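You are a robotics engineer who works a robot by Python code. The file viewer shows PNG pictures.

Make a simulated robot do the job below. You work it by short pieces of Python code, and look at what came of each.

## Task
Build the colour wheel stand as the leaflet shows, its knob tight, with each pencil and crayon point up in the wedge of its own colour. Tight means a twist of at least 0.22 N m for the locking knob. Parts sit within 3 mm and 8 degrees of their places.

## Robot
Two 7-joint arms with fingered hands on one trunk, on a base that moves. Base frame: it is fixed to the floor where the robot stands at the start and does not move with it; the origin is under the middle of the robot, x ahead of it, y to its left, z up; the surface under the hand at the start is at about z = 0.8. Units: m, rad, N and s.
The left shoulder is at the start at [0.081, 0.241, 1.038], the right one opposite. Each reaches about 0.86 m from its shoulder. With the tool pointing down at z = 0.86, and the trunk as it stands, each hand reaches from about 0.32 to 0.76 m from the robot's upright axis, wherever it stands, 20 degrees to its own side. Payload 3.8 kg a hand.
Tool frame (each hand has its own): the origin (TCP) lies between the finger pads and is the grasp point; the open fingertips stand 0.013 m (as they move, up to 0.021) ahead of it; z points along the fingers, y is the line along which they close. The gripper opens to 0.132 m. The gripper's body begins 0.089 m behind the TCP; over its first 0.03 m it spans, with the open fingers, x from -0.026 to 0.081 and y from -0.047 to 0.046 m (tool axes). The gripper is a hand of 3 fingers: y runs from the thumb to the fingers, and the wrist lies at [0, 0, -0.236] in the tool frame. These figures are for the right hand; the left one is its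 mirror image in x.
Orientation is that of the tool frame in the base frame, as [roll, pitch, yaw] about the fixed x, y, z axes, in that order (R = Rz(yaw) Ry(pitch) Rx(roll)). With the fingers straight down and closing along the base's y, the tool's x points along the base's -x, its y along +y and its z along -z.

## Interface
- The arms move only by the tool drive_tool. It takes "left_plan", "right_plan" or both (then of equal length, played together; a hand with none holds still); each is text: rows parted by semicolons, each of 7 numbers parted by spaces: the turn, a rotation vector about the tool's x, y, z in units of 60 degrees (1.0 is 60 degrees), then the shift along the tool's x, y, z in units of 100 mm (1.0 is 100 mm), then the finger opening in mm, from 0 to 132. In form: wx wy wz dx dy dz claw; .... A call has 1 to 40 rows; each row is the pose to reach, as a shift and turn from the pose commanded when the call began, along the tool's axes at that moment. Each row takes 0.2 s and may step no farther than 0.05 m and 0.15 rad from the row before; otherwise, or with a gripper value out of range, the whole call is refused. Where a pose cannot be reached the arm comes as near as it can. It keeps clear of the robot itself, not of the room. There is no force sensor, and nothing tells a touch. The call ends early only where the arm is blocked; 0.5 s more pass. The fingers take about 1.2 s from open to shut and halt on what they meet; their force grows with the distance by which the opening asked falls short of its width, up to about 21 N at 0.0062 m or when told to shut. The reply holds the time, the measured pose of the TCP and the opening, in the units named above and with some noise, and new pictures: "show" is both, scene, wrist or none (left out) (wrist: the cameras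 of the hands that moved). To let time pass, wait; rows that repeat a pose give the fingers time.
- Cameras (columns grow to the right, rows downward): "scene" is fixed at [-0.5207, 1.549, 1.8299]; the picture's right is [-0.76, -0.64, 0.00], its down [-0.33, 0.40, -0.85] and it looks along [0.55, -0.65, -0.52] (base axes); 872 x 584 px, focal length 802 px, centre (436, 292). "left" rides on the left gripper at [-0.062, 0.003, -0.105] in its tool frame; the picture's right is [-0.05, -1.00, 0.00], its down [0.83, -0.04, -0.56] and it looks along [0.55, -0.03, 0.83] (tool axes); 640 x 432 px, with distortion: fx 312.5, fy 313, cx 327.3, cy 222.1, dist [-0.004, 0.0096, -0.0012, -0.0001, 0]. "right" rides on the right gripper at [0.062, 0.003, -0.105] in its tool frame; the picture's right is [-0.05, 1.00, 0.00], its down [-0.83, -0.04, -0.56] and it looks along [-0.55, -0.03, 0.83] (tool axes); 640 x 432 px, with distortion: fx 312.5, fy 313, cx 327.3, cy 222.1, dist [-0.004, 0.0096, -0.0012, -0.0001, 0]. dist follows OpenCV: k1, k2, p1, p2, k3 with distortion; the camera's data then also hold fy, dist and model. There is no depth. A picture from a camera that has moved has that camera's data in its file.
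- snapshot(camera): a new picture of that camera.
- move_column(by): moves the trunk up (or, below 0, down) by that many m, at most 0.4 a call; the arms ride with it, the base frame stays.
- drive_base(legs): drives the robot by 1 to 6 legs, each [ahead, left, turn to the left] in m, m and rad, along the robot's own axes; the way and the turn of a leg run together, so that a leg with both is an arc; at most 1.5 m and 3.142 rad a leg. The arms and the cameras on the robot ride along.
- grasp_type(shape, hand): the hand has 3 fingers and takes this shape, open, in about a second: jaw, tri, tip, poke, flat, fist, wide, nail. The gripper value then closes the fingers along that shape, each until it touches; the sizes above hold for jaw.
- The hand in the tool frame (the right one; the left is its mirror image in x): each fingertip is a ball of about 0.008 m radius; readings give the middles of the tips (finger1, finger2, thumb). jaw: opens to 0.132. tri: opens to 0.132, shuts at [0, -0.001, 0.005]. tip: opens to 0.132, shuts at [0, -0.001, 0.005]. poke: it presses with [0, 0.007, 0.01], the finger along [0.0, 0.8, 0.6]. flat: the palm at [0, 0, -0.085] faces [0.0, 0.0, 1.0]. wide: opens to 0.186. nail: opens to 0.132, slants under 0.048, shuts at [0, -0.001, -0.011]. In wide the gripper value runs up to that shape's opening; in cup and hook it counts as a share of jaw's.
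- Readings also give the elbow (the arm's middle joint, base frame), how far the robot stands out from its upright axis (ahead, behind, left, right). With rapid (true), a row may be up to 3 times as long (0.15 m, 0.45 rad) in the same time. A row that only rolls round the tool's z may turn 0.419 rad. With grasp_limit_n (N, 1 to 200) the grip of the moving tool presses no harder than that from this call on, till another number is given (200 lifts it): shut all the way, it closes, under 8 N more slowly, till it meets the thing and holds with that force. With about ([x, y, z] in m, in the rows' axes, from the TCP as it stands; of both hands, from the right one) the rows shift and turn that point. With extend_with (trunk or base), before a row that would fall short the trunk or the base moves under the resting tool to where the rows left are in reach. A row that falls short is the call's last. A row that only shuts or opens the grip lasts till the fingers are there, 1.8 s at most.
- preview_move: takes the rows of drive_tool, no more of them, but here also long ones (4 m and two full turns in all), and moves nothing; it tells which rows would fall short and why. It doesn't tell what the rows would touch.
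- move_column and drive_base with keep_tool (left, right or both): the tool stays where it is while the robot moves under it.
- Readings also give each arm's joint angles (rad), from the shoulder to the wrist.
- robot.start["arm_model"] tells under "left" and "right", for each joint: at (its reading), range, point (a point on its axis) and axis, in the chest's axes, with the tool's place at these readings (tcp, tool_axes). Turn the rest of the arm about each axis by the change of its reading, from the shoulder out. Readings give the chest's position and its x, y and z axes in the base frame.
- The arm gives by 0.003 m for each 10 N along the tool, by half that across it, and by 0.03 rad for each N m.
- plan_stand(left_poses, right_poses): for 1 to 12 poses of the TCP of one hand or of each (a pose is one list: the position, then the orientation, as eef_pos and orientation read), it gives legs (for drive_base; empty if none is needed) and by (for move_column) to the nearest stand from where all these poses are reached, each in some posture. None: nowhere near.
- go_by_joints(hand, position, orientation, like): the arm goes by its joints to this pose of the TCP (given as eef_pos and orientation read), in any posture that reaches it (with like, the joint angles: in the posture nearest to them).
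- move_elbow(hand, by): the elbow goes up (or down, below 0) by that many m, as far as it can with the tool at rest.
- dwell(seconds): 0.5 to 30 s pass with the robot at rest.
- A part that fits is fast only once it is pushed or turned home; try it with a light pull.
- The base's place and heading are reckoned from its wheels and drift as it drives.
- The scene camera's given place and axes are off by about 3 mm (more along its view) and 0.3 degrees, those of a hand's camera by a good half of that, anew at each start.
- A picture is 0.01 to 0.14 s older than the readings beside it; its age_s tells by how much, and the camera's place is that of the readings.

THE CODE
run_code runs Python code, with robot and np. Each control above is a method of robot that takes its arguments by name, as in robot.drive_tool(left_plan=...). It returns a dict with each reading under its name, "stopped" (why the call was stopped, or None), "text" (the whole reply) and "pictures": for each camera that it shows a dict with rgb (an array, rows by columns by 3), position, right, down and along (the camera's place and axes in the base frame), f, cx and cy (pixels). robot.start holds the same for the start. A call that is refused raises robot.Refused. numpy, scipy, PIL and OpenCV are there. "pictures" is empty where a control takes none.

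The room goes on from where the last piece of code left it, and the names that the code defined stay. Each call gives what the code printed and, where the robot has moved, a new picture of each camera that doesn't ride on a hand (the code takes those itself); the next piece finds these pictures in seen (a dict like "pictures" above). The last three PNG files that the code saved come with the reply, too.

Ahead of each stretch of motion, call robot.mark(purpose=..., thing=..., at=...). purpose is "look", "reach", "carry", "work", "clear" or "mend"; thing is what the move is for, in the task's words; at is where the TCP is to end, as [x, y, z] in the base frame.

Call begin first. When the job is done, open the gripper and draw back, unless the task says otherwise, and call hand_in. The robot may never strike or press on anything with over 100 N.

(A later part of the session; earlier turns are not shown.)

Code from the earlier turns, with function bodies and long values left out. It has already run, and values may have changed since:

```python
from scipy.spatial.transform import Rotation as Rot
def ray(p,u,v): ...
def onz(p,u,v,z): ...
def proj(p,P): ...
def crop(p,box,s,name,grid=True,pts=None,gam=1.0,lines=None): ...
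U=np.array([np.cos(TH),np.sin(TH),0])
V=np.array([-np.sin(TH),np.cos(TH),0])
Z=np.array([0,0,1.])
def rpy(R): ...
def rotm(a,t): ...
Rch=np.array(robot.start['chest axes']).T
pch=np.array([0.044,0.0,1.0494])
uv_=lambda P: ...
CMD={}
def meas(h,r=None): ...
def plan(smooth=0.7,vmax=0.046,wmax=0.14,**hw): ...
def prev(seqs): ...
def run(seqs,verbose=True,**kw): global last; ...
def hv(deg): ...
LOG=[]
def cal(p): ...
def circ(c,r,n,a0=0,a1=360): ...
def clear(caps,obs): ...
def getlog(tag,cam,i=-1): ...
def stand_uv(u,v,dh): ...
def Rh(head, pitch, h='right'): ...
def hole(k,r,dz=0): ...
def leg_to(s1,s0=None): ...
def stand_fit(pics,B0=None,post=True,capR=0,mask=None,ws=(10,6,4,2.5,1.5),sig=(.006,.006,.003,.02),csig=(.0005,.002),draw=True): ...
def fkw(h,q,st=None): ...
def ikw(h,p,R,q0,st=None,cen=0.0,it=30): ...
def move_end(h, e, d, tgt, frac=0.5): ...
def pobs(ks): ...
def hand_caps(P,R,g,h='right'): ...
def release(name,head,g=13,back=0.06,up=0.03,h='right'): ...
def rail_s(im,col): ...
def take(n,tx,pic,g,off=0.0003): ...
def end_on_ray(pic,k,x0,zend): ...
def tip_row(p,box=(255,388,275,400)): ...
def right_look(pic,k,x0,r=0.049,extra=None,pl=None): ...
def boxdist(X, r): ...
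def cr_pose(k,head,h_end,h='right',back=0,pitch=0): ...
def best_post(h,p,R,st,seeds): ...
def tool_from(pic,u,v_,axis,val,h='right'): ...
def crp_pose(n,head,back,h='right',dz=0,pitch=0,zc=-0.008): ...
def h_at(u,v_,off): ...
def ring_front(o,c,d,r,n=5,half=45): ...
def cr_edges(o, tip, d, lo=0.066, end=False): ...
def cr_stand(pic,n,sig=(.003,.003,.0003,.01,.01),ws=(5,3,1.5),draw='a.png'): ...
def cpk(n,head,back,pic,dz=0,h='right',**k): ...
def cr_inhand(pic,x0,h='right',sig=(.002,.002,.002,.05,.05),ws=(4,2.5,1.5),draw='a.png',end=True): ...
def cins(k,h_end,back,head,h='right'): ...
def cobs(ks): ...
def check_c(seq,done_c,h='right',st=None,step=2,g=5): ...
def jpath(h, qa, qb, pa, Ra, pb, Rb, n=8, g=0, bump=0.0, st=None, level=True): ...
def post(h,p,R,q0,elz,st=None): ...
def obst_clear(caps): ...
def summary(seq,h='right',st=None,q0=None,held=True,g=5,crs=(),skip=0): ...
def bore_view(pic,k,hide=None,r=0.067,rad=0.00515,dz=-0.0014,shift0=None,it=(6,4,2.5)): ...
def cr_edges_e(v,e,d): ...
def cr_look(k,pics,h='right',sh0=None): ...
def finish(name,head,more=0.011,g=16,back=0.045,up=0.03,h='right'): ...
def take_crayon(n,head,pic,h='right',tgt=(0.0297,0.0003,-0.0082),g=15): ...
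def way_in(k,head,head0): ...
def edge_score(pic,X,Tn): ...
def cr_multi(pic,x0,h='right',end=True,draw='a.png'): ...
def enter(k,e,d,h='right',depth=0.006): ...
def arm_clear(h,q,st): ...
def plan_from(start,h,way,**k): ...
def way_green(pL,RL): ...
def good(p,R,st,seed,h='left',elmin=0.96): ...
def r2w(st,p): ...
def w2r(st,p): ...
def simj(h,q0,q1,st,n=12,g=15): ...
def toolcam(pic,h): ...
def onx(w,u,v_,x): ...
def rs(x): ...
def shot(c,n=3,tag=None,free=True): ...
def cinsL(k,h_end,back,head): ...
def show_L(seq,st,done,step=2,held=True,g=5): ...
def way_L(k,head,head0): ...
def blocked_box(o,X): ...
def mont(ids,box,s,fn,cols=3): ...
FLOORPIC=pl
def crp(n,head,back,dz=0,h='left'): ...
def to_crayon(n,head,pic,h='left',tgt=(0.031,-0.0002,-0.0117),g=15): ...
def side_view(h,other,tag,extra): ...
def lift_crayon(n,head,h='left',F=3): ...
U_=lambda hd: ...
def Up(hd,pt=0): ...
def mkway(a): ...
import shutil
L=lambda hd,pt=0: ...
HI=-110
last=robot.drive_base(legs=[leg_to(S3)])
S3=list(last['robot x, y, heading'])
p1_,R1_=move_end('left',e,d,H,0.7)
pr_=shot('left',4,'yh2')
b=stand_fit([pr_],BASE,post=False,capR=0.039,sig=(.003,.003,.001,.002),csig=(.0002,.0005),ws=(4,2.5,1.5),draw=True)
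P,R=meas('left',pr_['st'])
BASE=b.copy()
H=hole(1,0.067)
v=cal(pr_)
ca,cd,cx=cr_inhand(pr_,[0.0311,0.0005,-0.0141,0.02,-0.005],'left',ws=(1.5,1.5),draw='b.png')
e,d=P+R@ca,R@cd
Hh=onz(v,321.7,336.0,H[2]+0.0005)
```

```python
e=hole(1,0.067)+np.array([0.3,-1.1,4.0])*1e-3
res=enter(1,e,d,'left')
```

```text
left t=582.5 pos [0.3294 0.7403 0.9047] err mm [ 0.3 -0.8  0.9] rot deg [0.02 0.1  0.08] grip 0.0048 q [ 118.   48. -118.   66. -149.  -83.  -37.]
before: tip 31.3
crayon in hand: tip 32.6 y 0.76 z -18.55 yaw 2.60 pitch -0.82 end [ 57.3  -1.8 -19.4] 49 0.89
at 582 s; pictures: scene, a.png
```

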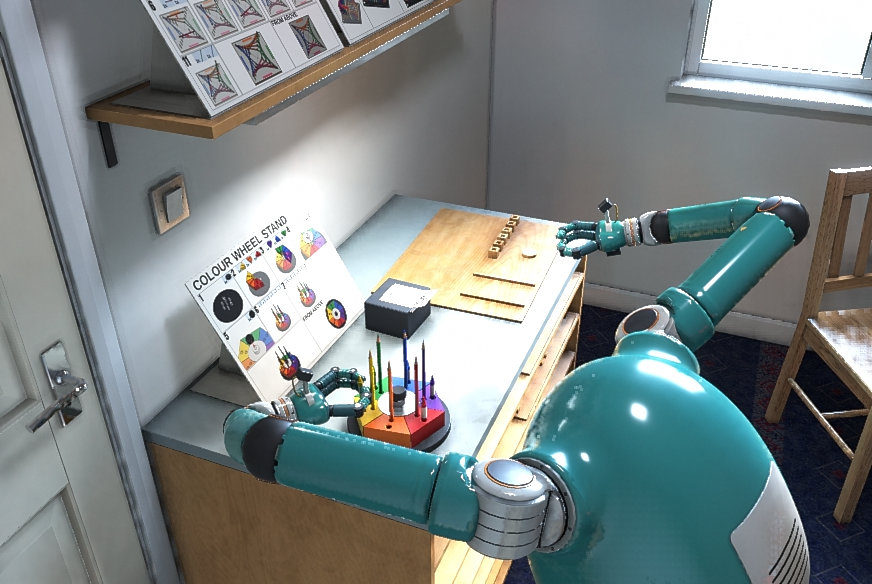

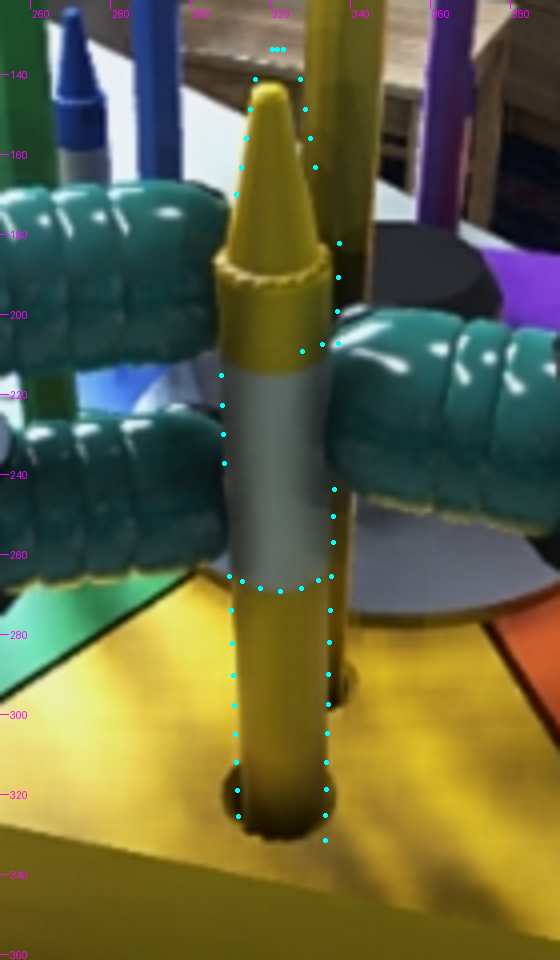

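```python
p=getlog('in','left'); P,R=meas('left',p['st']); v=cal(p)
for x0 in ([0.031,0.001,-0.017,0.045,0.06],[0.029,0.001,-0.015,0.045,0.02],[0.030,0.001,-0.018,0.045,0.1]):
    a_,d_,x_=cr_multi(p,x0,'left',end=False,draw='b.png'); e,d=P+R@a_,R@d_; Hh=onz(v,322,320.5,H[2]); s=(Hh[2]-e[2])/d[2]
    print('  depth %.1f'%(s*1e3),'axis at top',((e+d*s-Hh)*1e3).round(1),'lean',np.degrees(d[:2]).round(1))
ps=shot('scene',8,'yin'); crop(ps,(335,360,395,425),15,'a.png')
```

```text
crayon in hand: tip 30.1 y 1.01 z -16.56 yaw 3.14 pitch 2.82 end [ 59.8  -2.3 -13.6] 48 0.35
  depth 6.2 axis at top [-0.8  0.1  0. ] lean [3.  2.6]
crayon in hand: tip 30.1 y 1.01 z -16.56 yaw 3.14 pitch 2.82 end [ 59.8  -2.3 -13.6] 48 0.36
  depth 6.2 axis at top [-0.8  0.1  0. ] lean [3.  2.6]
crayon in hand: tip 30.1 y 1.01 z -16.56 yaw 3.14 pitch 2.82 end [ 59.8  -2.3 -13.6] 48 0.36
  depth 6.2 axis at top [-0.8  0.1  0. ] lean [3.  2.6]
at 582 s; pictures: b.png, a.png
```

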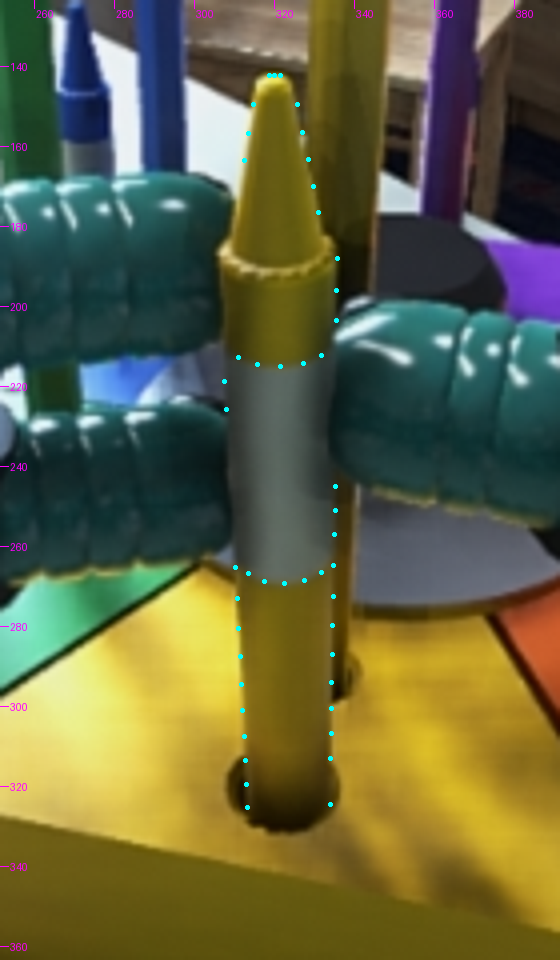

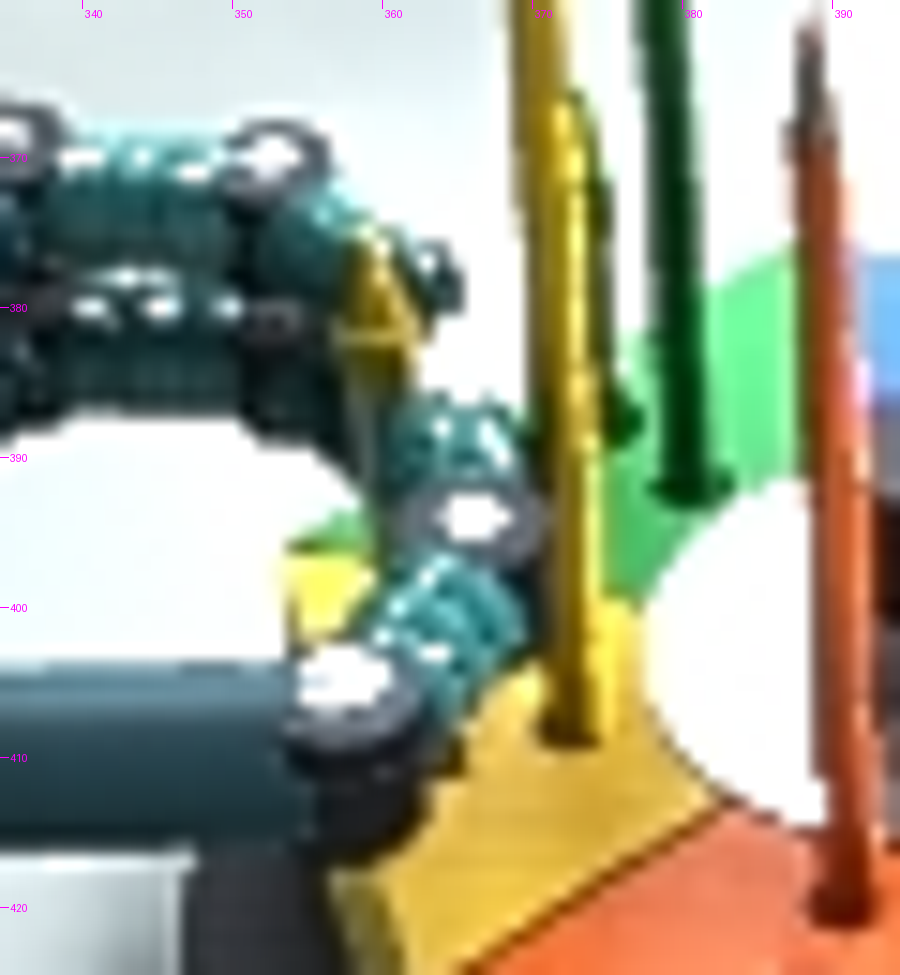

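```python
p0,R0_,_=CMD['left']; sh=hv(HI-90)*0.0015+hv(HI)*0.0005
run({'left':[(p0+sh-Z*0.004,R0_,0),(p0+sh-Z*0.008,R0_,0),(p0+sh-Z*0.012,R0_,0)]},verbose=False)
p=shot('left',3,'yin2',free=False); crop(p,(255,115,395,355),4,'b.png')
a_,d_,x_=cr_multi(p,x_,'left',end=False,draw=None); print(last['left_grip_width'])
```

```text
crayon in hand: tip 30.0 y 0.58 z -16.74 yaw 0.97 pitch 2.04 end [ 60.   -0.4 -14.6] 43 0.39
0.0043
at 584 s; pictures: scene, b.png
```

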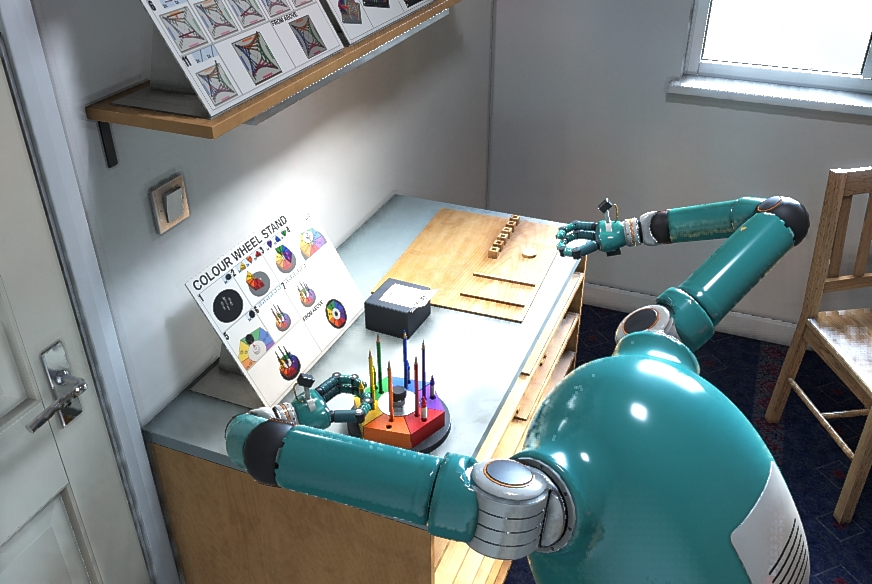

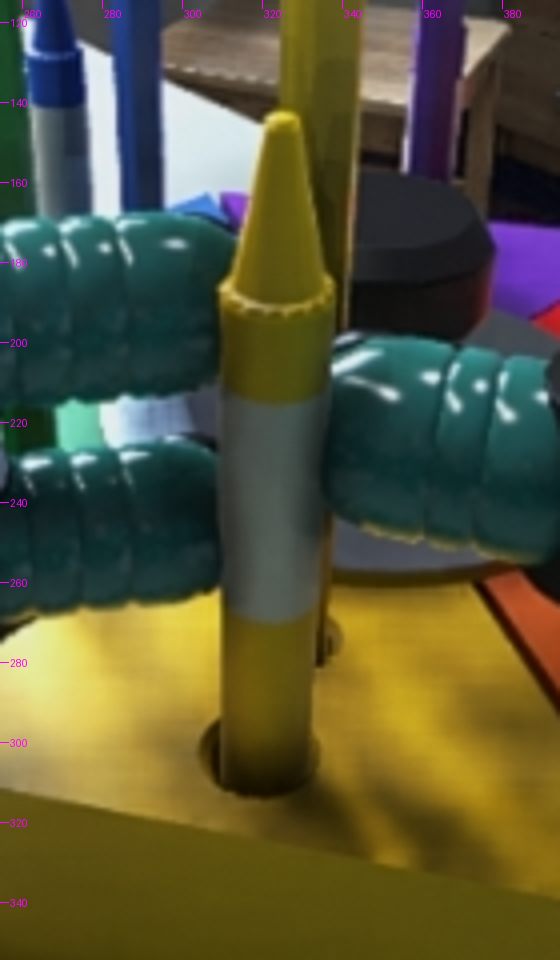

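```python
release('yellow crayon',HI,g=17,back=0.045,up=0.04,h='left')
p=shot('left',4,'ydone'); v=cal(p); c=proj(v,hole(1,0.067,0.03))[0].round().astype(int)
crop(p,(c[0]-110,c[1]-100,c[0]+130,c[1]+90),5,'a.png',pts=proj(v,np.array([hole(k,0.067,z) for k in (0,1,2) for z in (0,0.054)])))
```

```text
left t=585.8 pos [0.3426 0.7836 0.9315] err mm [-0.3  0.2 -0.3] rot deg [ 0.15  0.13 -0.09] grip 0.0161 q [ 118.   52. -118.   62. -150.  -90.  -33.]
at 586 s; pictures: scene, a.png
```

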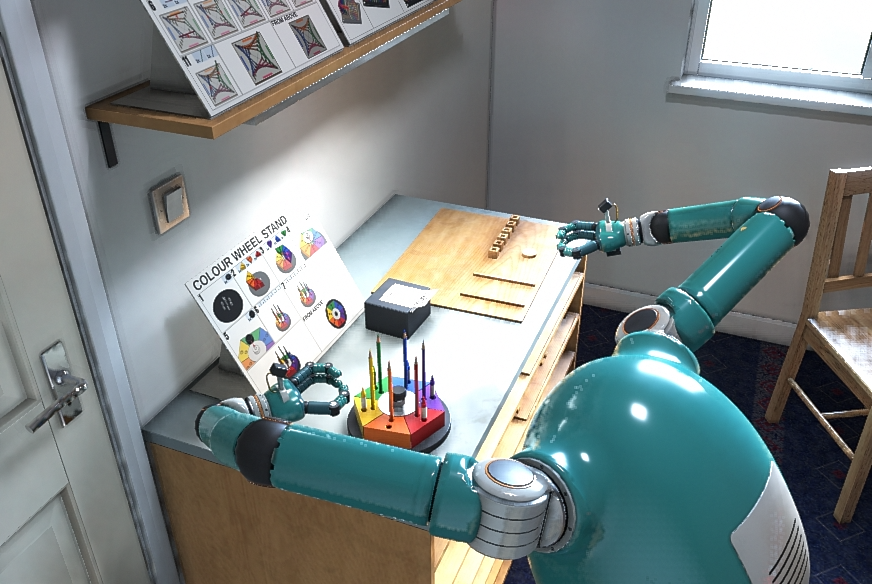

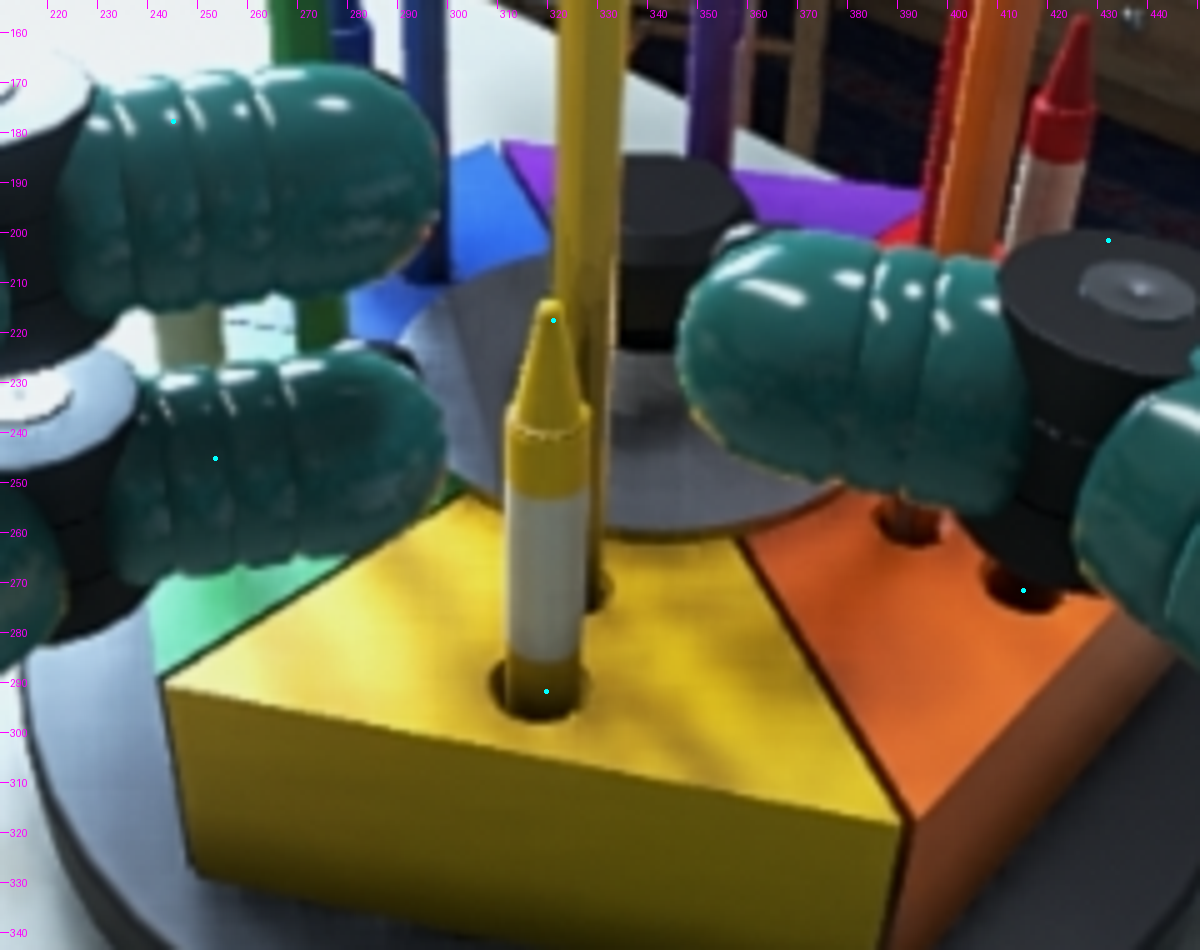

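```python
g1=getlog('gout','right'); g2=getlog('ghover','right')
for p,fn in ((g1,'a.png'),(g2,'b.png')):
    im=dict(p); im['rgb']=(255*(p['rgb']/255.)**0.7).astype(np.uint8); crop(im,(100,0,560,280),3,fn)
im=dict(FLOORPIC); im['rgb']=(255*(FLOORPIC['rgb']/255.)**0.7).astype(np.uint8); crop(im,(0,0,640,432),2,'c.png')
Rd=Rh(-73,90,'left'); print(robot.plan_stand(left_poses=[[0.44,1.66,0.01]+[float(a) for a in rpy(Rd)]])['text'])
```

```text
legs: [[0.45, 0.675, 0.0]]
by: -0.3
at 586 s; pictures: scene, a.png, b.png, c.png
```

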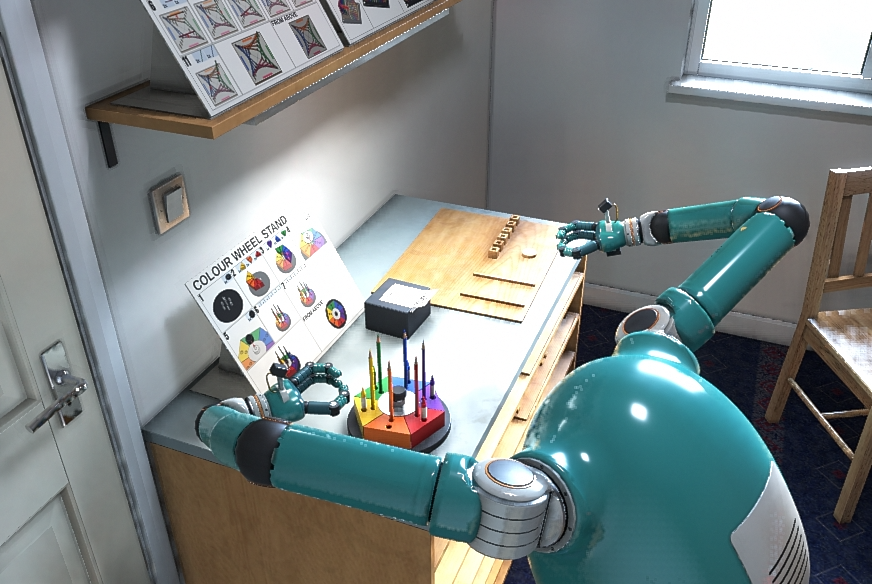

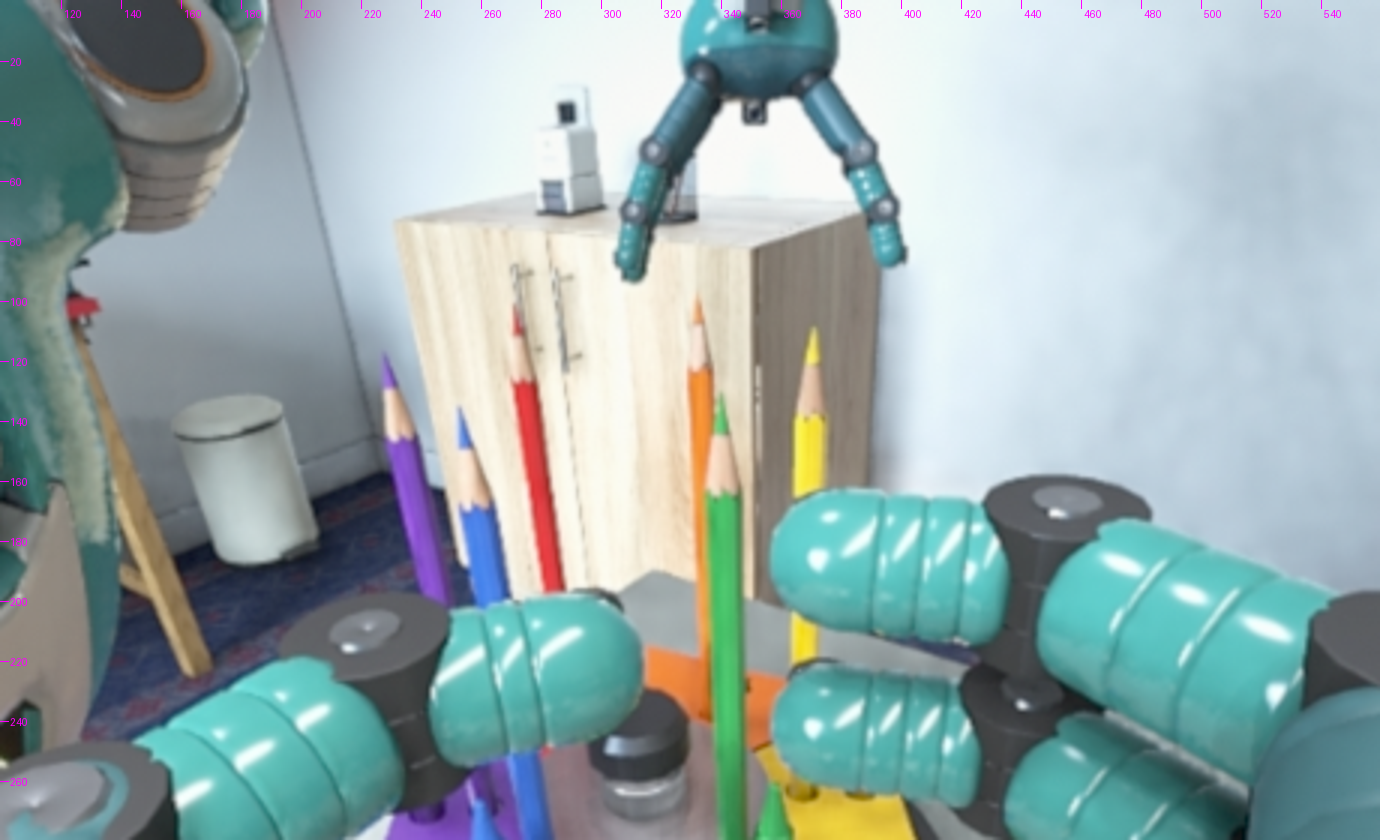

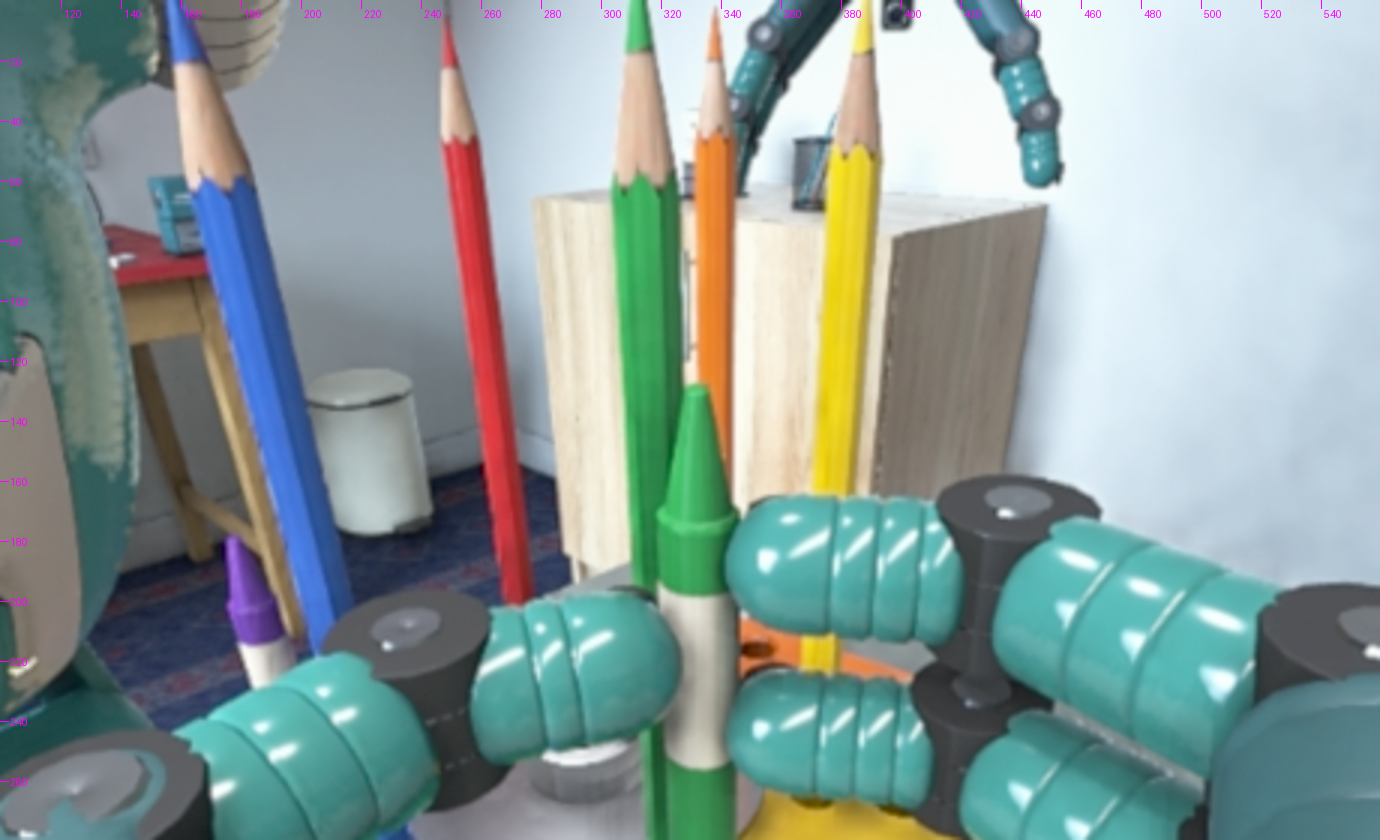

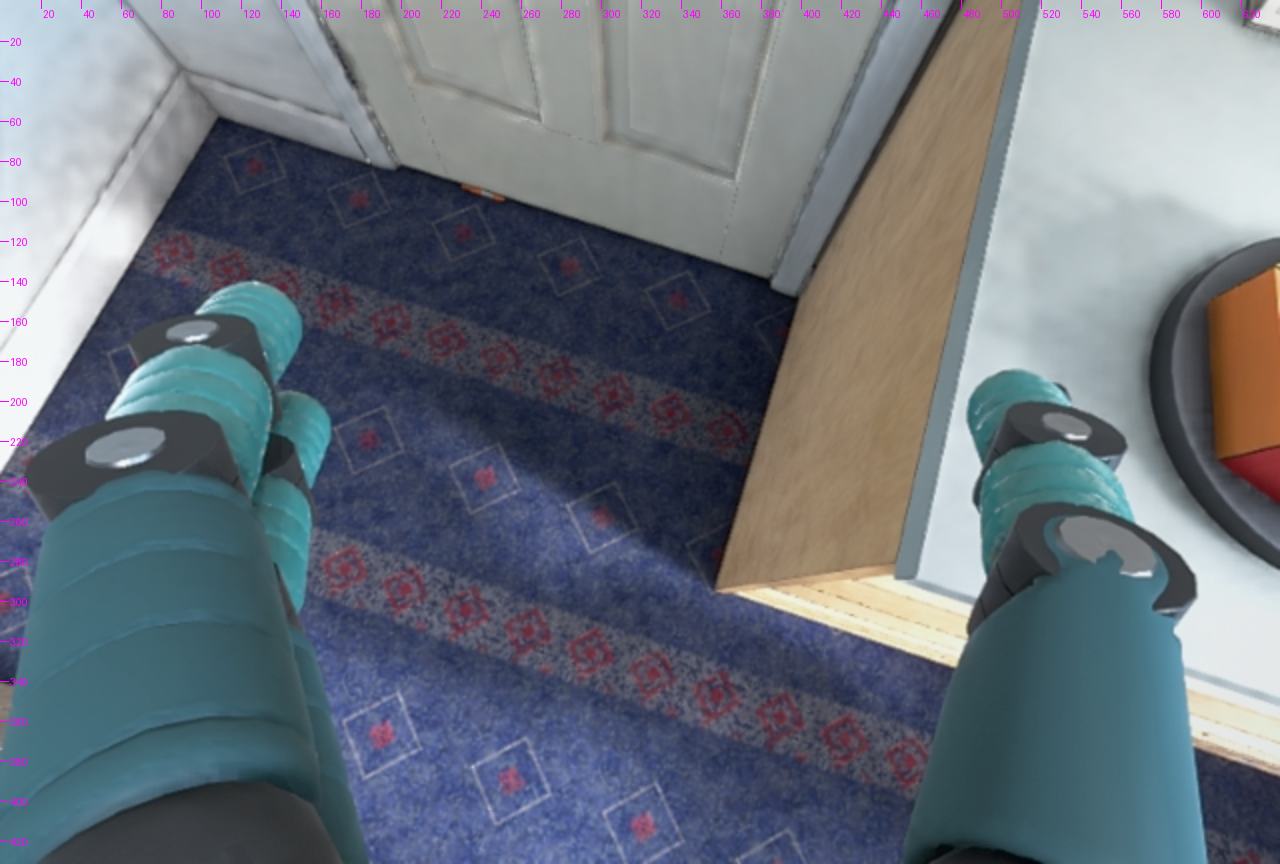

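```python
v1=cal(g1); o,dd=ray(v1,393,67); s=(2.02-o@V)/(dd@V); X=o+dd*s; print('back top',uv_(X).round(3))
for px in ((351,82),(232,73)): print('front top',uv_(onz(v1,*px,X[2])).round(3))
vf=cal(FLOORPIC)
for px in ((6,342),(0,375),(109,59),(60,132),(0,236),(200,82),(290,110),(386,138)): print(px,uv_(onz(vf,*px,0)).round(3))
print('leg of red table',uv_(onz(v1,165,224,0)).round(2),'bin',uv_(onz(v1,190,186,0)).round(2))
vs=cal(ps); o,dd=ray(vs,52,375); s=(0.95-o@U)/(dd@U); print('door handle plate',uv_(o+dd*s).round(3))
print(last['text'])
```

```text
back top [-0.19   2.02   0.801]
front top [-0.163  1.597  0.801]
front top [-0.933  1.572  0.801]
(6, 342) [-0.185  1.799  0.   ]
(0, 375) [-0.273  1.76   0.   ]
(109, 59) [0.889 2.03  0.   ]
(60, 132) [0.531 2.038 0.   ]
(0, 236) [0.108 2.014 0.   ]
(200, 82) [0.924 1.643 0.   ]
(290, 110) [0.934 1.255 0.   ]
(386, 138) [0.953 0.853 0.   ]
leg of red table [-1.2   1.04  0.  ] bin [-1.55  1.43  0.  ]
door handle plate [0.95  0.915 1.025]
clock: 585.8
left_eef_pos: [0.3426, 0.7836, 0.9315]
left_orientation: [1.114, 1.549, -0.807]
left_grip_width: 0.0161
left_shape: nail
left_fingertips: [[-0.0118, 0.0164, -0.0104], [0.0119, 0.0165, -0.0108], [-0.0003, -0.0171, -0.0124]]
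left_joint angles: [2.068, 0.904, -2.056, 1.082, -2.621, -1.564, -0.571]
left_elbow: [0.1701, 1.0762, 1.069]
right_eef_pos: [0.2855, 0.2065, 0.9973]
right_orientation: [-3.14, -1.311, 0.569]
right_grip_width: 0.0141
right_shape: nail
right_fingertips: [[0.0119, 0.0139, -0.0112], [-0.0123, 0.0153, -0.0095], [0.0004, -0.016, -0.0124]]
right_joint angles: [1.58, 2.466, -1.682, 1.862, 0.527, 0.817, 2.709]
right_elbow: [-0.1549, 0.1829, 1.1907]
left joints allow a turn about the tool's z of: [2.443, -3.665]
trunk travel left (down, up): [-0.349, 0.133]
robot x, y, heading: [-0.1953, 0.6912, 0.083]
stands out: [0.703, 0.28, 0.43, 0.686]
chest position: [-0.1474, 0.6938, 1.0449]
chest axes: [[0.8688, 0.0723, -0.4899], [-0.0829, 0.9966, 0.0], [0.4882, 0.0406, 0.8718]]
at 586 s; pictures: none, as the robot has not moved
```

```python
seen_=set()
for st in [robot.start]+[p['st'] for p in LOG]:
    b=st['robot x, y, heading']; c=w2r(b,st['chest position']); key=round(st['trunk travel left (down, up)'][0],2)
    if key not in seen_: seen_.add(key); print(key,st['trunk travel left (down, up)'],c.round(3),'pitch %.1f'%np.degrees(np.arcsin(-st['chest axes'][0][2])),st['stands out'])
def ps_(p,R):
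    r=robot.plan_stand(left_poses=[[float(a) for a in r2w(S3,p)]+[float(a) for a in rpy(rotm(Z,S3[2])@R)]]); return r['text'].replace('\n',' ')
for p in ((0.45,0.3,0.01),(0.55,0.3,0.01),(0.6,0.3,0.01),(0.65,0.3,0.01),(0.45,0.5,0.01),(0.3,0.6,0.01),(0.4,0.6,0.01)):
    print(p,ps_(p,Rh(-75,90,'left')),'|',ps_(p,Rh(15,55,'left')))
```

```text
-0.35 [-0.35, 0.132] [0.044 0.002 1.049] pitch 29.1 [0.459, 0.28, 0.577, 0.319]
(0.45, 0.3, 0.01) legs: [[0.0, 0.075, 0.0], [0.0, 0.0, -0.262]] by: -0.3 | legs: [] by: -0.3
(0.55, 0.3, 0.01) legs: [[0.225, 0.45, 0.0], [0.0, 0.0, -1.047]] by: -0.3 | legs: [[0.0, 0.0, -0.262]] by: -0.3
(0.6, 0.3, 0.01) legs: [[0.225, 0.45, 0.0], [0.0, 0.0, -1.047]] by: -0.3 | legs: [[0.0, 0.075, 0.0], [0.0, 0.0, -0.262]] by: -0.3
(0.65, 0.3, 0.01) legs: [[0.3, 0.45, 0.0], [0.0, 0.0, -1.047]] by: -0.3 | legs: [[0.075, 0.375, 0.0], [0.0, 0.0, -1.047]] by: -0.3
(0.45, 0.5, 0.01) legs: [[0.075, 0.375, 0.0], [0.0, 0.0, -0.524]] by: -0.3 | legs: [[0.0, 0.225, 0.0]] by: -0.3
(0.3, 0.6, 0.01) legs: [[0.0, 0.3, 0.0]] by: -0.3 | legs: [[0.0, 0.3, 0.0]] by: -0.3
(0.4, 0.6, 0.01) legs: [[0.075, 0.375, 0.0], [0.0, 0.0, -0.262]] by: -0.3 | legs: [[0.0, 0.3, 0.0]] by: -0.3
at 586 s; pictures: scene
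```

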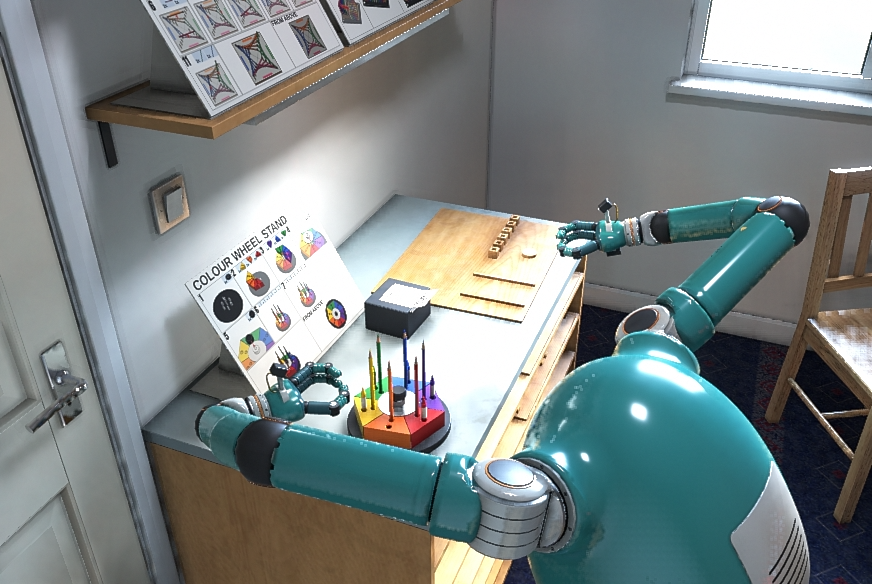

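```python
pch0,Rch0=pch.copy(),Rch.copy()
UD=hv(19.5); VD=hv(109.5); CF=U*0.918+V*1.458+Z*0.0048; print(CF)
def Rfl(tilt): return Rot.from_rotvec(VD*np.radians(-tilt)).as_matrix()@Rh(-70.5,90,'left')
print(Rfl(12).round(2))
def pfl(tilt,g): R=Rfl(tilt); return CF+Z*0.012-R@[0,g/2000+0.008,0.005],R
seeds=[[20,30,0,40,0,20,0],[20,30,-60,40,60,20,0],[0,40,40,40,-40,-20,0],[20,30,-60,40,-90,-20,120]]
for (u,v_,dh) in ((0.32,1.33,-68),(0.35,1.33,-68),(0.35,1.30,-55),(0.33,1.36,-80)):
    st=stand_uv(u,v_,dh); print((u,v_,dh),'robot frame',w2r(st,pfl(12,100)[0]).round(2))
    pch=pch0-Z*0.345
    for s in seeds:
        q,e,m=ikw('left',*pfl(12,100),np.radians(s),st,it=60,cen=0.02); print('   floor',np.degrees(q).round(0),'e %.4f m %.2f'%(e,m),uv_(fkw('left',q,st)[2][3]).round(2))
    pch=pch0.copy()
    for s in ([100,60,-100,60,-20,-40,-140],[100,60,-100,60,140,40,40]):
        g=good(*cr_pose(2,-63,-0.017,'left'),st,s); print('   hole',None if g is None else (round(float(g[0]),2),np.degrees(g[1]).round(0),uv_(g[2]).round(2)))
```

```text
[0.4429 1.665  0.0048]
[[-0.33  0.92  0.2 ]
 [ 0.94  0.33  0.07]
 [-0.    0.21 -0.98]]
(0.32, 1.33, -68) robot frame [0.09 0.55 0.01]
   floor [ -4.  11.  35.  77.  25. -47.  29.] e 0.0000 m 0.59 [0.58 1.53 0.42]
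   floor [ -4.  11.  35.  77.  25. -48.  29.] e 0.0000 m 0.59 [0.58 1.53 0.42]
   floor [  2.   4.  47.  77.  21. -51.  18.] e 0.0000 m 0.48 [0.56 1.5  0.4 ]
   floor [ -5.  55. -30.  77.  20. -25. 107.] e 0.0000 m 1.06 [0.77 1.55 0.52]
   hole (0.47, array([ 128.,   18., -120.,   80.,    4.,  -73., -136.]), array([0.62, 1.01, 1.08]))
   hole (0.02, array([104.,  24., -84.,  80., 163.,  69.,  14.]), array([0.67, 1.04, 0.97]))
(0.35, 1.33, -68) robot frame [0.07 0.52 0.01]
   floor [ -6.   6.  34.  81.  22. -47.  30.] e 0.0000 m 0.51 [0.59 1.54 0.42]
   floor [ -5.   6.  36.  81.  22. -48.  28.] e 0.0000 m 0.50 [0.58 1.53 0.42]
   floor [ -2.   1.  44.  81.  20. -50.  21.] e 0.0000 m 0.42 [0.57 1.51 0.41]
   floor [ -9.  50. -26.  81.  15. -29. 107.] e 0.0000 m 1.00 [0.77 1.57 0.52]
   hole (0.47, array([ 129.,   14., -120.,   77.,    7.,  -73., -136.]), array([0.62, 1.01, 1.08]))
   hole (-0.02, array([103.,  19., -81.,  77., 161.,  70.,  11.]), array([0.68, 1.03, 0.96]))
(0.35, 1.3, -55) robot frame [0.17 0.51 0.01]
   floor [  0.  12.  26.  81.  19. -50.  29.] e 0.0000 m 0.62 [0.58 1.54 0.41]
   floor [  1.  10.  30.  81.  18. -51.  26.] e 0.0000 m 0.58 [0.57 1.53 0.4 ]
   floor [  5.   5.  38.  81.  16. -53.  17.] e 0.0000 m 0.48 [0.56 1.5  0.39]
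   floor [  4.  57. -37.  81.  19. -31. 102.] e 0.0000 m 1.10 [0.77 1.58 0.51]
   hole (0.41, array([ 129.,    1., -115.,   69.,    4.,  -68., -139.]), array([0.62, 1.04, 1.06]))
   hole (0.01, array([107.,   5., -86.,  70., 162.,  65.,  14.]), array([0.66, 1.06, 0.96]))
(0.33, 1.36, -80) robot frame [-0.    0.54  0.01]
   floor [ -8.   4.  43.  77.  27. -45.  28.] e 0.0000 m 0.47 [0.59 1.53 0.43]
   floor [-10.   5.  40.  77.  28. -44.  31.] e 0.0000 m 0.50 [0.6  1.53 0.43]
   floor [ -4.  -0.  52.  77.  25. -48.  20.] e 0.0000 m 0.40 [0.57 1.5  0.41]
   floor [-16.  46. -20.  76.  16. -23. 110.] e 0.0000 m 0.87 [0.77 1.54 0.52]
   hole (0.48, array([ 124.,   32., -117.,   86.,    2.,  -77., -139.]), array([0.64, 0.99, 1.08]))
   hole (0.02, array([ 99.,  36., -81.,  86., 163.,  74.,  13.]), array([0.69, 1.02, 0.97]))
at 586 s; pictures: none, as the robot has not moved
```

```python
pch=pch0.copy(); S4=stand_uv(0.31,1.33,-68); lg=leg_to(S4); print(lg)
def arc(s0,lg,n=10):
    out=[]
    for s in np.linspace(0,1,n+1):
        th=lg[2]*s; d=np.array(lg[:2])*s
        if abs(th)>1e-6: d=np.array([[np.sin(th),-(1-np.cos(th))],[1-np.cos(th),np.sin(th)]])/th@d
        p=rotm(Z,s0[2])@np.r_[d,0]; out.append([s0[0]+p[0],s0[1]+p[1],s0[2]+th])
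    return out
def room(X,r):
    X=np.atleast_2d(X); u,v_,z=X@U,X@V,X[:,2]; box=lambda lo,hi: (np.linalg.norm(np.maximum(0,np.maximum(np.array(lo)-np.stack([u,v_,z],1),np.stack([u,v_,z],1)-np.array(hi))),axis=1)-r).min()
    return dict(table=box((0.325,-0.38,0),(0.96,0.78,0.805)),door=(0.953-(v_-0.853)*0.037-0.005-u-r).min(),handle=box((0.87,0.88,0.98),(0.96,1.06,1.07)),cup=box((-0.95,1.57,0),(-0.15,2.02,0.81)),floor=(z-r).min())
def arm_pts(h,q,st,g=15):
    t,R,P=fkw(h,q,st); w=t-R[:,2]*0.236; caps=hand_caps(t,R,g,h)+[(P[3],w,0.045),(P[1],P[3],0.05)]
    A=np.array([np.r_[a+(b-a)*f,r] for a,b,r in caps for f in (0,.25,.5,.75,1)]); return t,caps,A[:,:3],A[:,3]
fmt=lambda d:' '.join('%s %.3f'%kv for kv in d.items())
p0,R0_,_=CMD['left']
way=[(p0+np.array([0.0,0.06,0.06]),Rh(-100,5,'left'),40),(np.array([0.22,1.0,1.0]),Rh(-70,25,'left'),100)]
seq=plan(left=way); out=show_L(seq,S3,[0,1,3,4,5],held=False,g=100,step=3); r=prev(seq); qs=out[-1][0]
pH=r2w(S3,[0.16,0.52,0.56]); RH=rotm(Z,S3[2]-S4[2])@Rfl(12)
qH,e,m=ikw('left',pH,RH,np.radians([-4,20,25,100,25,-50,40]),S3,it=60); print(np.degrees(qH).round(0),e,m)
for s in np.linspace(0,1,11):
    t,caps,X,r_=arm_pts('left',qs+(qH-qs)*s,S3,100); print(uv_(t).round(2),fmt(room(X,r_)),'pencils %.2f'%clear(caps,pobs(range(6)))[0])
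for st in arc(S3,lg):
    t,caps,X,r_=arm_pts('left',qH,st,100); t2,caps2,X2,r2=arm_pts('right',np.array(last['right_joint angles']),st)
    print(uv_(np.r_[st[:2],0]).round(2)[:2],'corner %.3f'%room(np.r_[st[:2],0.5],0)['table'],'| L',fmt(room(X,r_)),'| R pencils %.2f table %.2f'%(clear(caps2,pobs(range(6)))[0],room(X2,r2)['table']))
```

```text
[-0.18060527409688512, 0.6812775334988365, -0.967881930761125]
rows 9 min|q6| 59 margin 0.00 err 0.1448 min elbow 1.08 end [ 150.  107. -141.  103. -164.  -59.  -19.] box 0.307 crayons 9.000
0 [0.343 0.79  0.938] [ 119.   53. -119.   62. -149.  -89.  -33.] el [0.16 1.08 1.08] m 0.25 pencils 0.062 leaf 0.196
3 [0.319 0.872 0.992] [ 133.   77. -124.   86. -157.  -73.  -25.] el [0.07 1.17 1.15] m 0.12 pencils 0.134 leaf 9.000
6 [0.243 0.97  0.998] [ 158.   99. -147.  101. -164.  -61.  -19.] el [-0.05  1.23  1.17] m 0.00 pencils 0.229 leaf 9.000
7 [0.226 0.993 1.   ] [ 157.  103. -147.  101. -164.  -60.  -19.] el [-0.06  1.23  1.16] m 0.00 pencils 0.252 leaf 9.000
8 [0.22 1.   1.  ] [ 150.  107. -141.  103. -164.  -59.  -19.] el [-0.08  1.24  1.14] m 0.00 pencils 0.260 leaf 9.000
rows 9 | left hand would fall short: row 6, 7, 8, 9 (row 6: joint 3, 5 at its end (1 is at the shoulder); short by 0.014 m and 0.052 rad; another posture of the arm reaches the last pose; with extend_with the robot looks for a place from which the rows are in reach)
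left fingertips at the last pose, as now bent (base frame): [[0.234, 1.01, 1.015], [0.23, 1.019, 0.993], [0.2, 1.004, 1.005]]
[-14.  20.  32. 122.  28. -83.  53.] 6.555676706169747e-16 0.3805156701958752
[0.56 0.87 0.99] table 0.191 door 0.302 handle 0.225 cup 0.614 floor 0.967 pencils 0.24
[0.56 0.8  1.04] table 0.187 door 0.306 handle 0.231 cup 0.658 floor 0.974 pencils 0.19
[0.56 0.74 1.08] table 0.189 door 0.312 handle 0.235 cup 0.680 floor 0.943 pencils 0.13
[0.58 0.72 1.1 ] table 0.140 door 0.295 handle 0.220 cup 0.686 floor 0.901 pencils 0.09
[0.63 0.74 1.09] table 0.083 door 0.291 handle 0.221 cup 0.680 floor 0.864 pencils 0.10
[0.68 0.79 1.02] table 0.049 door 0.258 handle 0.181 cup 0.661 floor 0.835 pencils 0.13
[0.71 0.87 0.91] table 0.033 door 0.243 handle 0.184 cup 0.623 floor 0.803 pencils 0.17
[0.68 0.96 0.78] table 0.068 door 0.249 handle 0.220 cup 0.564 floor 0.714 pencils 0.21
[0.58 1.05 0.65] table 0.138 door 0.305 handle 0.346 cup 0.501 floor 0.600 pencils 0.29
[0.44 1.13 0.58] table 0.230 door 0.423 handle 0.495 cup 0.450 floor 0.545 pencils 0.40
[0.29 1.19 0.56] table 0.299 door 0.583 handle 0.598 cup 0.430 floor 0.551 pencils 0.42
[0.02 0.72] corner 0.306 | L table 0.299 door 0.583 handle 0.598 cup 0.430 floor 0.551 | R pencils 0.36 table 0.18
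[0.02 0.79] corner 0.306 | L table 0.319 door 0.535 handle 0.568 cup 0.372 floor 0.551 | R pencils 0.37 table 0.19
[0.03 0.86] corner 0.308 | L table 0.344 door 0.480 handle 0.537 cup 0.330 floor 0.551 | R pencils 0.38 table 0.22
[0.04 0.93] corner 0.320 | L table 0.374 door 0.423 handle 0.506 cup 0.310 floor 0.551 | R pencils 0.38 table 0.25
[0.06 0.99] corner 0.340 | L table 0.406 door 0.364 handle 0.476 cup 0.317 floor 0.551 | R pencils 0.38 table 0.28
[0.09 1.06] corner 0.366 | L table 0.441 door 0.303 handle 0.446 cup 0.349 floor 0.551 | R pencils 0.39 table 0.31
[0.12 1.12] corner 0.397 | L table 0.477 door 0.241 handle 0.418 cup 0.401 floor 0.551 | R pencils 0.40 table 0.34
[0.16 1.18] corner 0.433 | L table 0.507 door 0.178 handle 0.391 cup 0.466 floor 0.551 | R pencils 0.41 table 0.35
[0.21 1.23] corner 0.470 | L table 0.512 door 0.116 handle 0.367 cup 0.539 floor 0.551 | R pencils 0.42 table 0.37
[0.26 1.28] corner 0.510 | L table 0.511 door 0.055 handle 0.346 cup 0.617 floor 0.551 | R pencils 0.44 table 0.37
[0.31 1.33] corner 0.550 | L table 0.505 door -0.006 handle 0.328 cup 0.691 floor 0.551 | R pencils 0.46 table 0.37
at 586 s; pictures: scene
```

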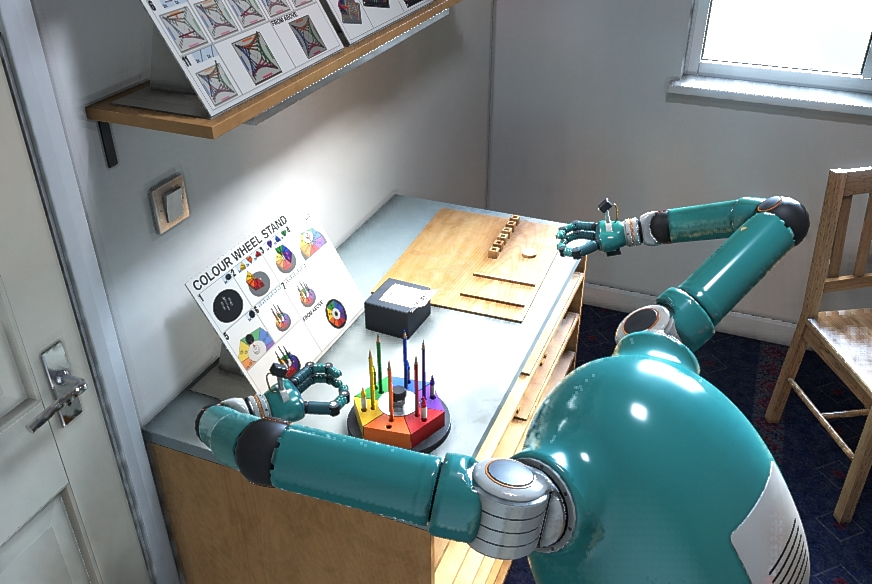

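```python
h3=np.degrees(S3[2]); W=lambda p: r2w(S3,p)
way=[(W([0.575,0.15,0.975]),Rh(h3-95,-3,'left'),17),(W([0.62,0.34,0.93]),Rh(h3-50,-6,'left'),40),(W([0.56,0.43,0.80]),Rh(h3-22,5,'left'),60)]
seq=plan(left=way); out=summary(seq,'left',st=S3,held=False,g=60); r=prev(seq); qs=out[-1][0]
for s,o in list(zip(seq['left'],out))[::2]:
    t,caps,X,r_=arm_pts('left',o[0],S3,60); print(np.degrees(o[0]).round(0),fmt(room(X,r_)),'pencils %.2f'%clear(caps,pobs(range(6)))[0])
pH=W([0.20,0.44,0.50])
qH,e,m=ikw('left',pH,RH,np.radians([-4,12,25,100,20,-55,40]),S3,it=60); print(np.degrees(qH).round(0),e,m,w2r(S3,fkw('left',qH,S3)[2][3]))
for s in np.linspace(0,1,7):
    t,caps,X,r_=arm_pts('left',qs+(qH-qs)*s,S3,60); print(w2r(S3,t).round(2),fmt(room(X,r_)))
for st in arc(S3,lg,4):
    t,caps,X,r_=arm_pts('left',qH,st,60); print(uv_(t).round(2),fmt(room(X,r_)))
```

```text
rows 15 min|q6| 46 margin 0.25 err 0.0000 min elbow 1.05 end [ 47.  99. -68. 101. -95. -46. -88.] box 0.320 crayons 9.000
rows 15 | every row is in reach
left fingertips at the last pose, as now bent (base frame): [[0.323, 1.184, 0.812], [0.32, 1.184, 0.788], [0.311, 1.152, 0.8]]
[ 118.   52. -118.   61. -149.  -90.  -33.] table 0.092 door 0.201 handle 0.133 cup 0.705 floor 0.887 pencils 0.06
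[ 118.   65. -116.   70. -148.  -83.  -32.] table 0.126 door 0.209 handle 0.136 cup 0.705 floor 0.906 pencils 0.12
[ 113.   78. -110.   77. -147.  -74.  -33.] table 0.137 door 0.231 handle 0.161 cup 0.699 floor 0.907 pencils 0.18
[ 102.   86. -101.   82. -144.  -65.  -37.] table 0.141 door 0.220 handle 0.145 cup 0.672 floor 0.888 pencils 0.23
[  85.   92.  -85.   85. -137.  -57.  -44.] table 0.156 door 0.203 handle 0.133 cup 0.633 floor 0.868 pencils 0.28
[  66.   97.  -72.   92. -125.  -49.  -58.] table 0.159 door 0.210 handle 0.157 cup 0.593 floor 0.836 pencils 0.31
[  53.   99.  -69.   99. -105.  -46.  -79.] table 0.172 door 0.240 handle 0.216 cup 0.571 floor 0.795 pencils 0.34
[ 47.  99. -68. 101. -95. -46. -88.] table 0.187 door 0.253 handle 0.245 cup 0.563 floor 0.776 pencils 0.36
[ -5.   6.  24. 119.   9. -82.  53.] 4.684378105931914e-16 0.43376461926837395 [-0.096   0.2912  0.7611]
[0.56 0.43 0.8 ] table 0.187 door 0.253 handle 0.245 cup 0.563 floor 0.776
[0.58 0.39 0.8 ] table 0.159 door 0.255 handle 0.260 cup 0.540 floor 0.723
[0.58 0.4  0.77] table 0.166 door 0.271 handle 0.259 cup 0.513 floor 0.690
[0.54 0.44 0.71] table 0.142 door 0.296 handle 0.348 cup 0.489 floor 0.643
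[0.45 0.48 0.62] table 0.150 door 0.342 handle 0.417 cup 0.475 floor 0.606
[0.33 0.47 0.54] table 0.188 door 0.438 handle 0.523 cup 0.481 floor 0.522
[0.2  0.44 0.5 ] table 0.240 door 0.565 handle 0.592 cup 0.514 floor 0.496
[0.31 1.1  0.5 ] table 0.240 door 0.565 handle 0.592 cup 0.514 floor 0.496
[0.41 1.2  0.5 ] table 0.333 door 0.469 handle 0.521 cup 0.387 floor 0.496
[0.53 1.27 0.5 ] table 0.395 door 0.344 handle 0.449 cup 0.370 floor 0.496
[0.66 1.3  0.5 ] table 0.431 door 0.210 handle 0.383 cup 0.475 floor 0.496
[0.79 1.31 0.5 ] table 0.438 door 0.075 handle 0.328 cup 0.645 floor 0.496
at 586 s; pictures: scene
```

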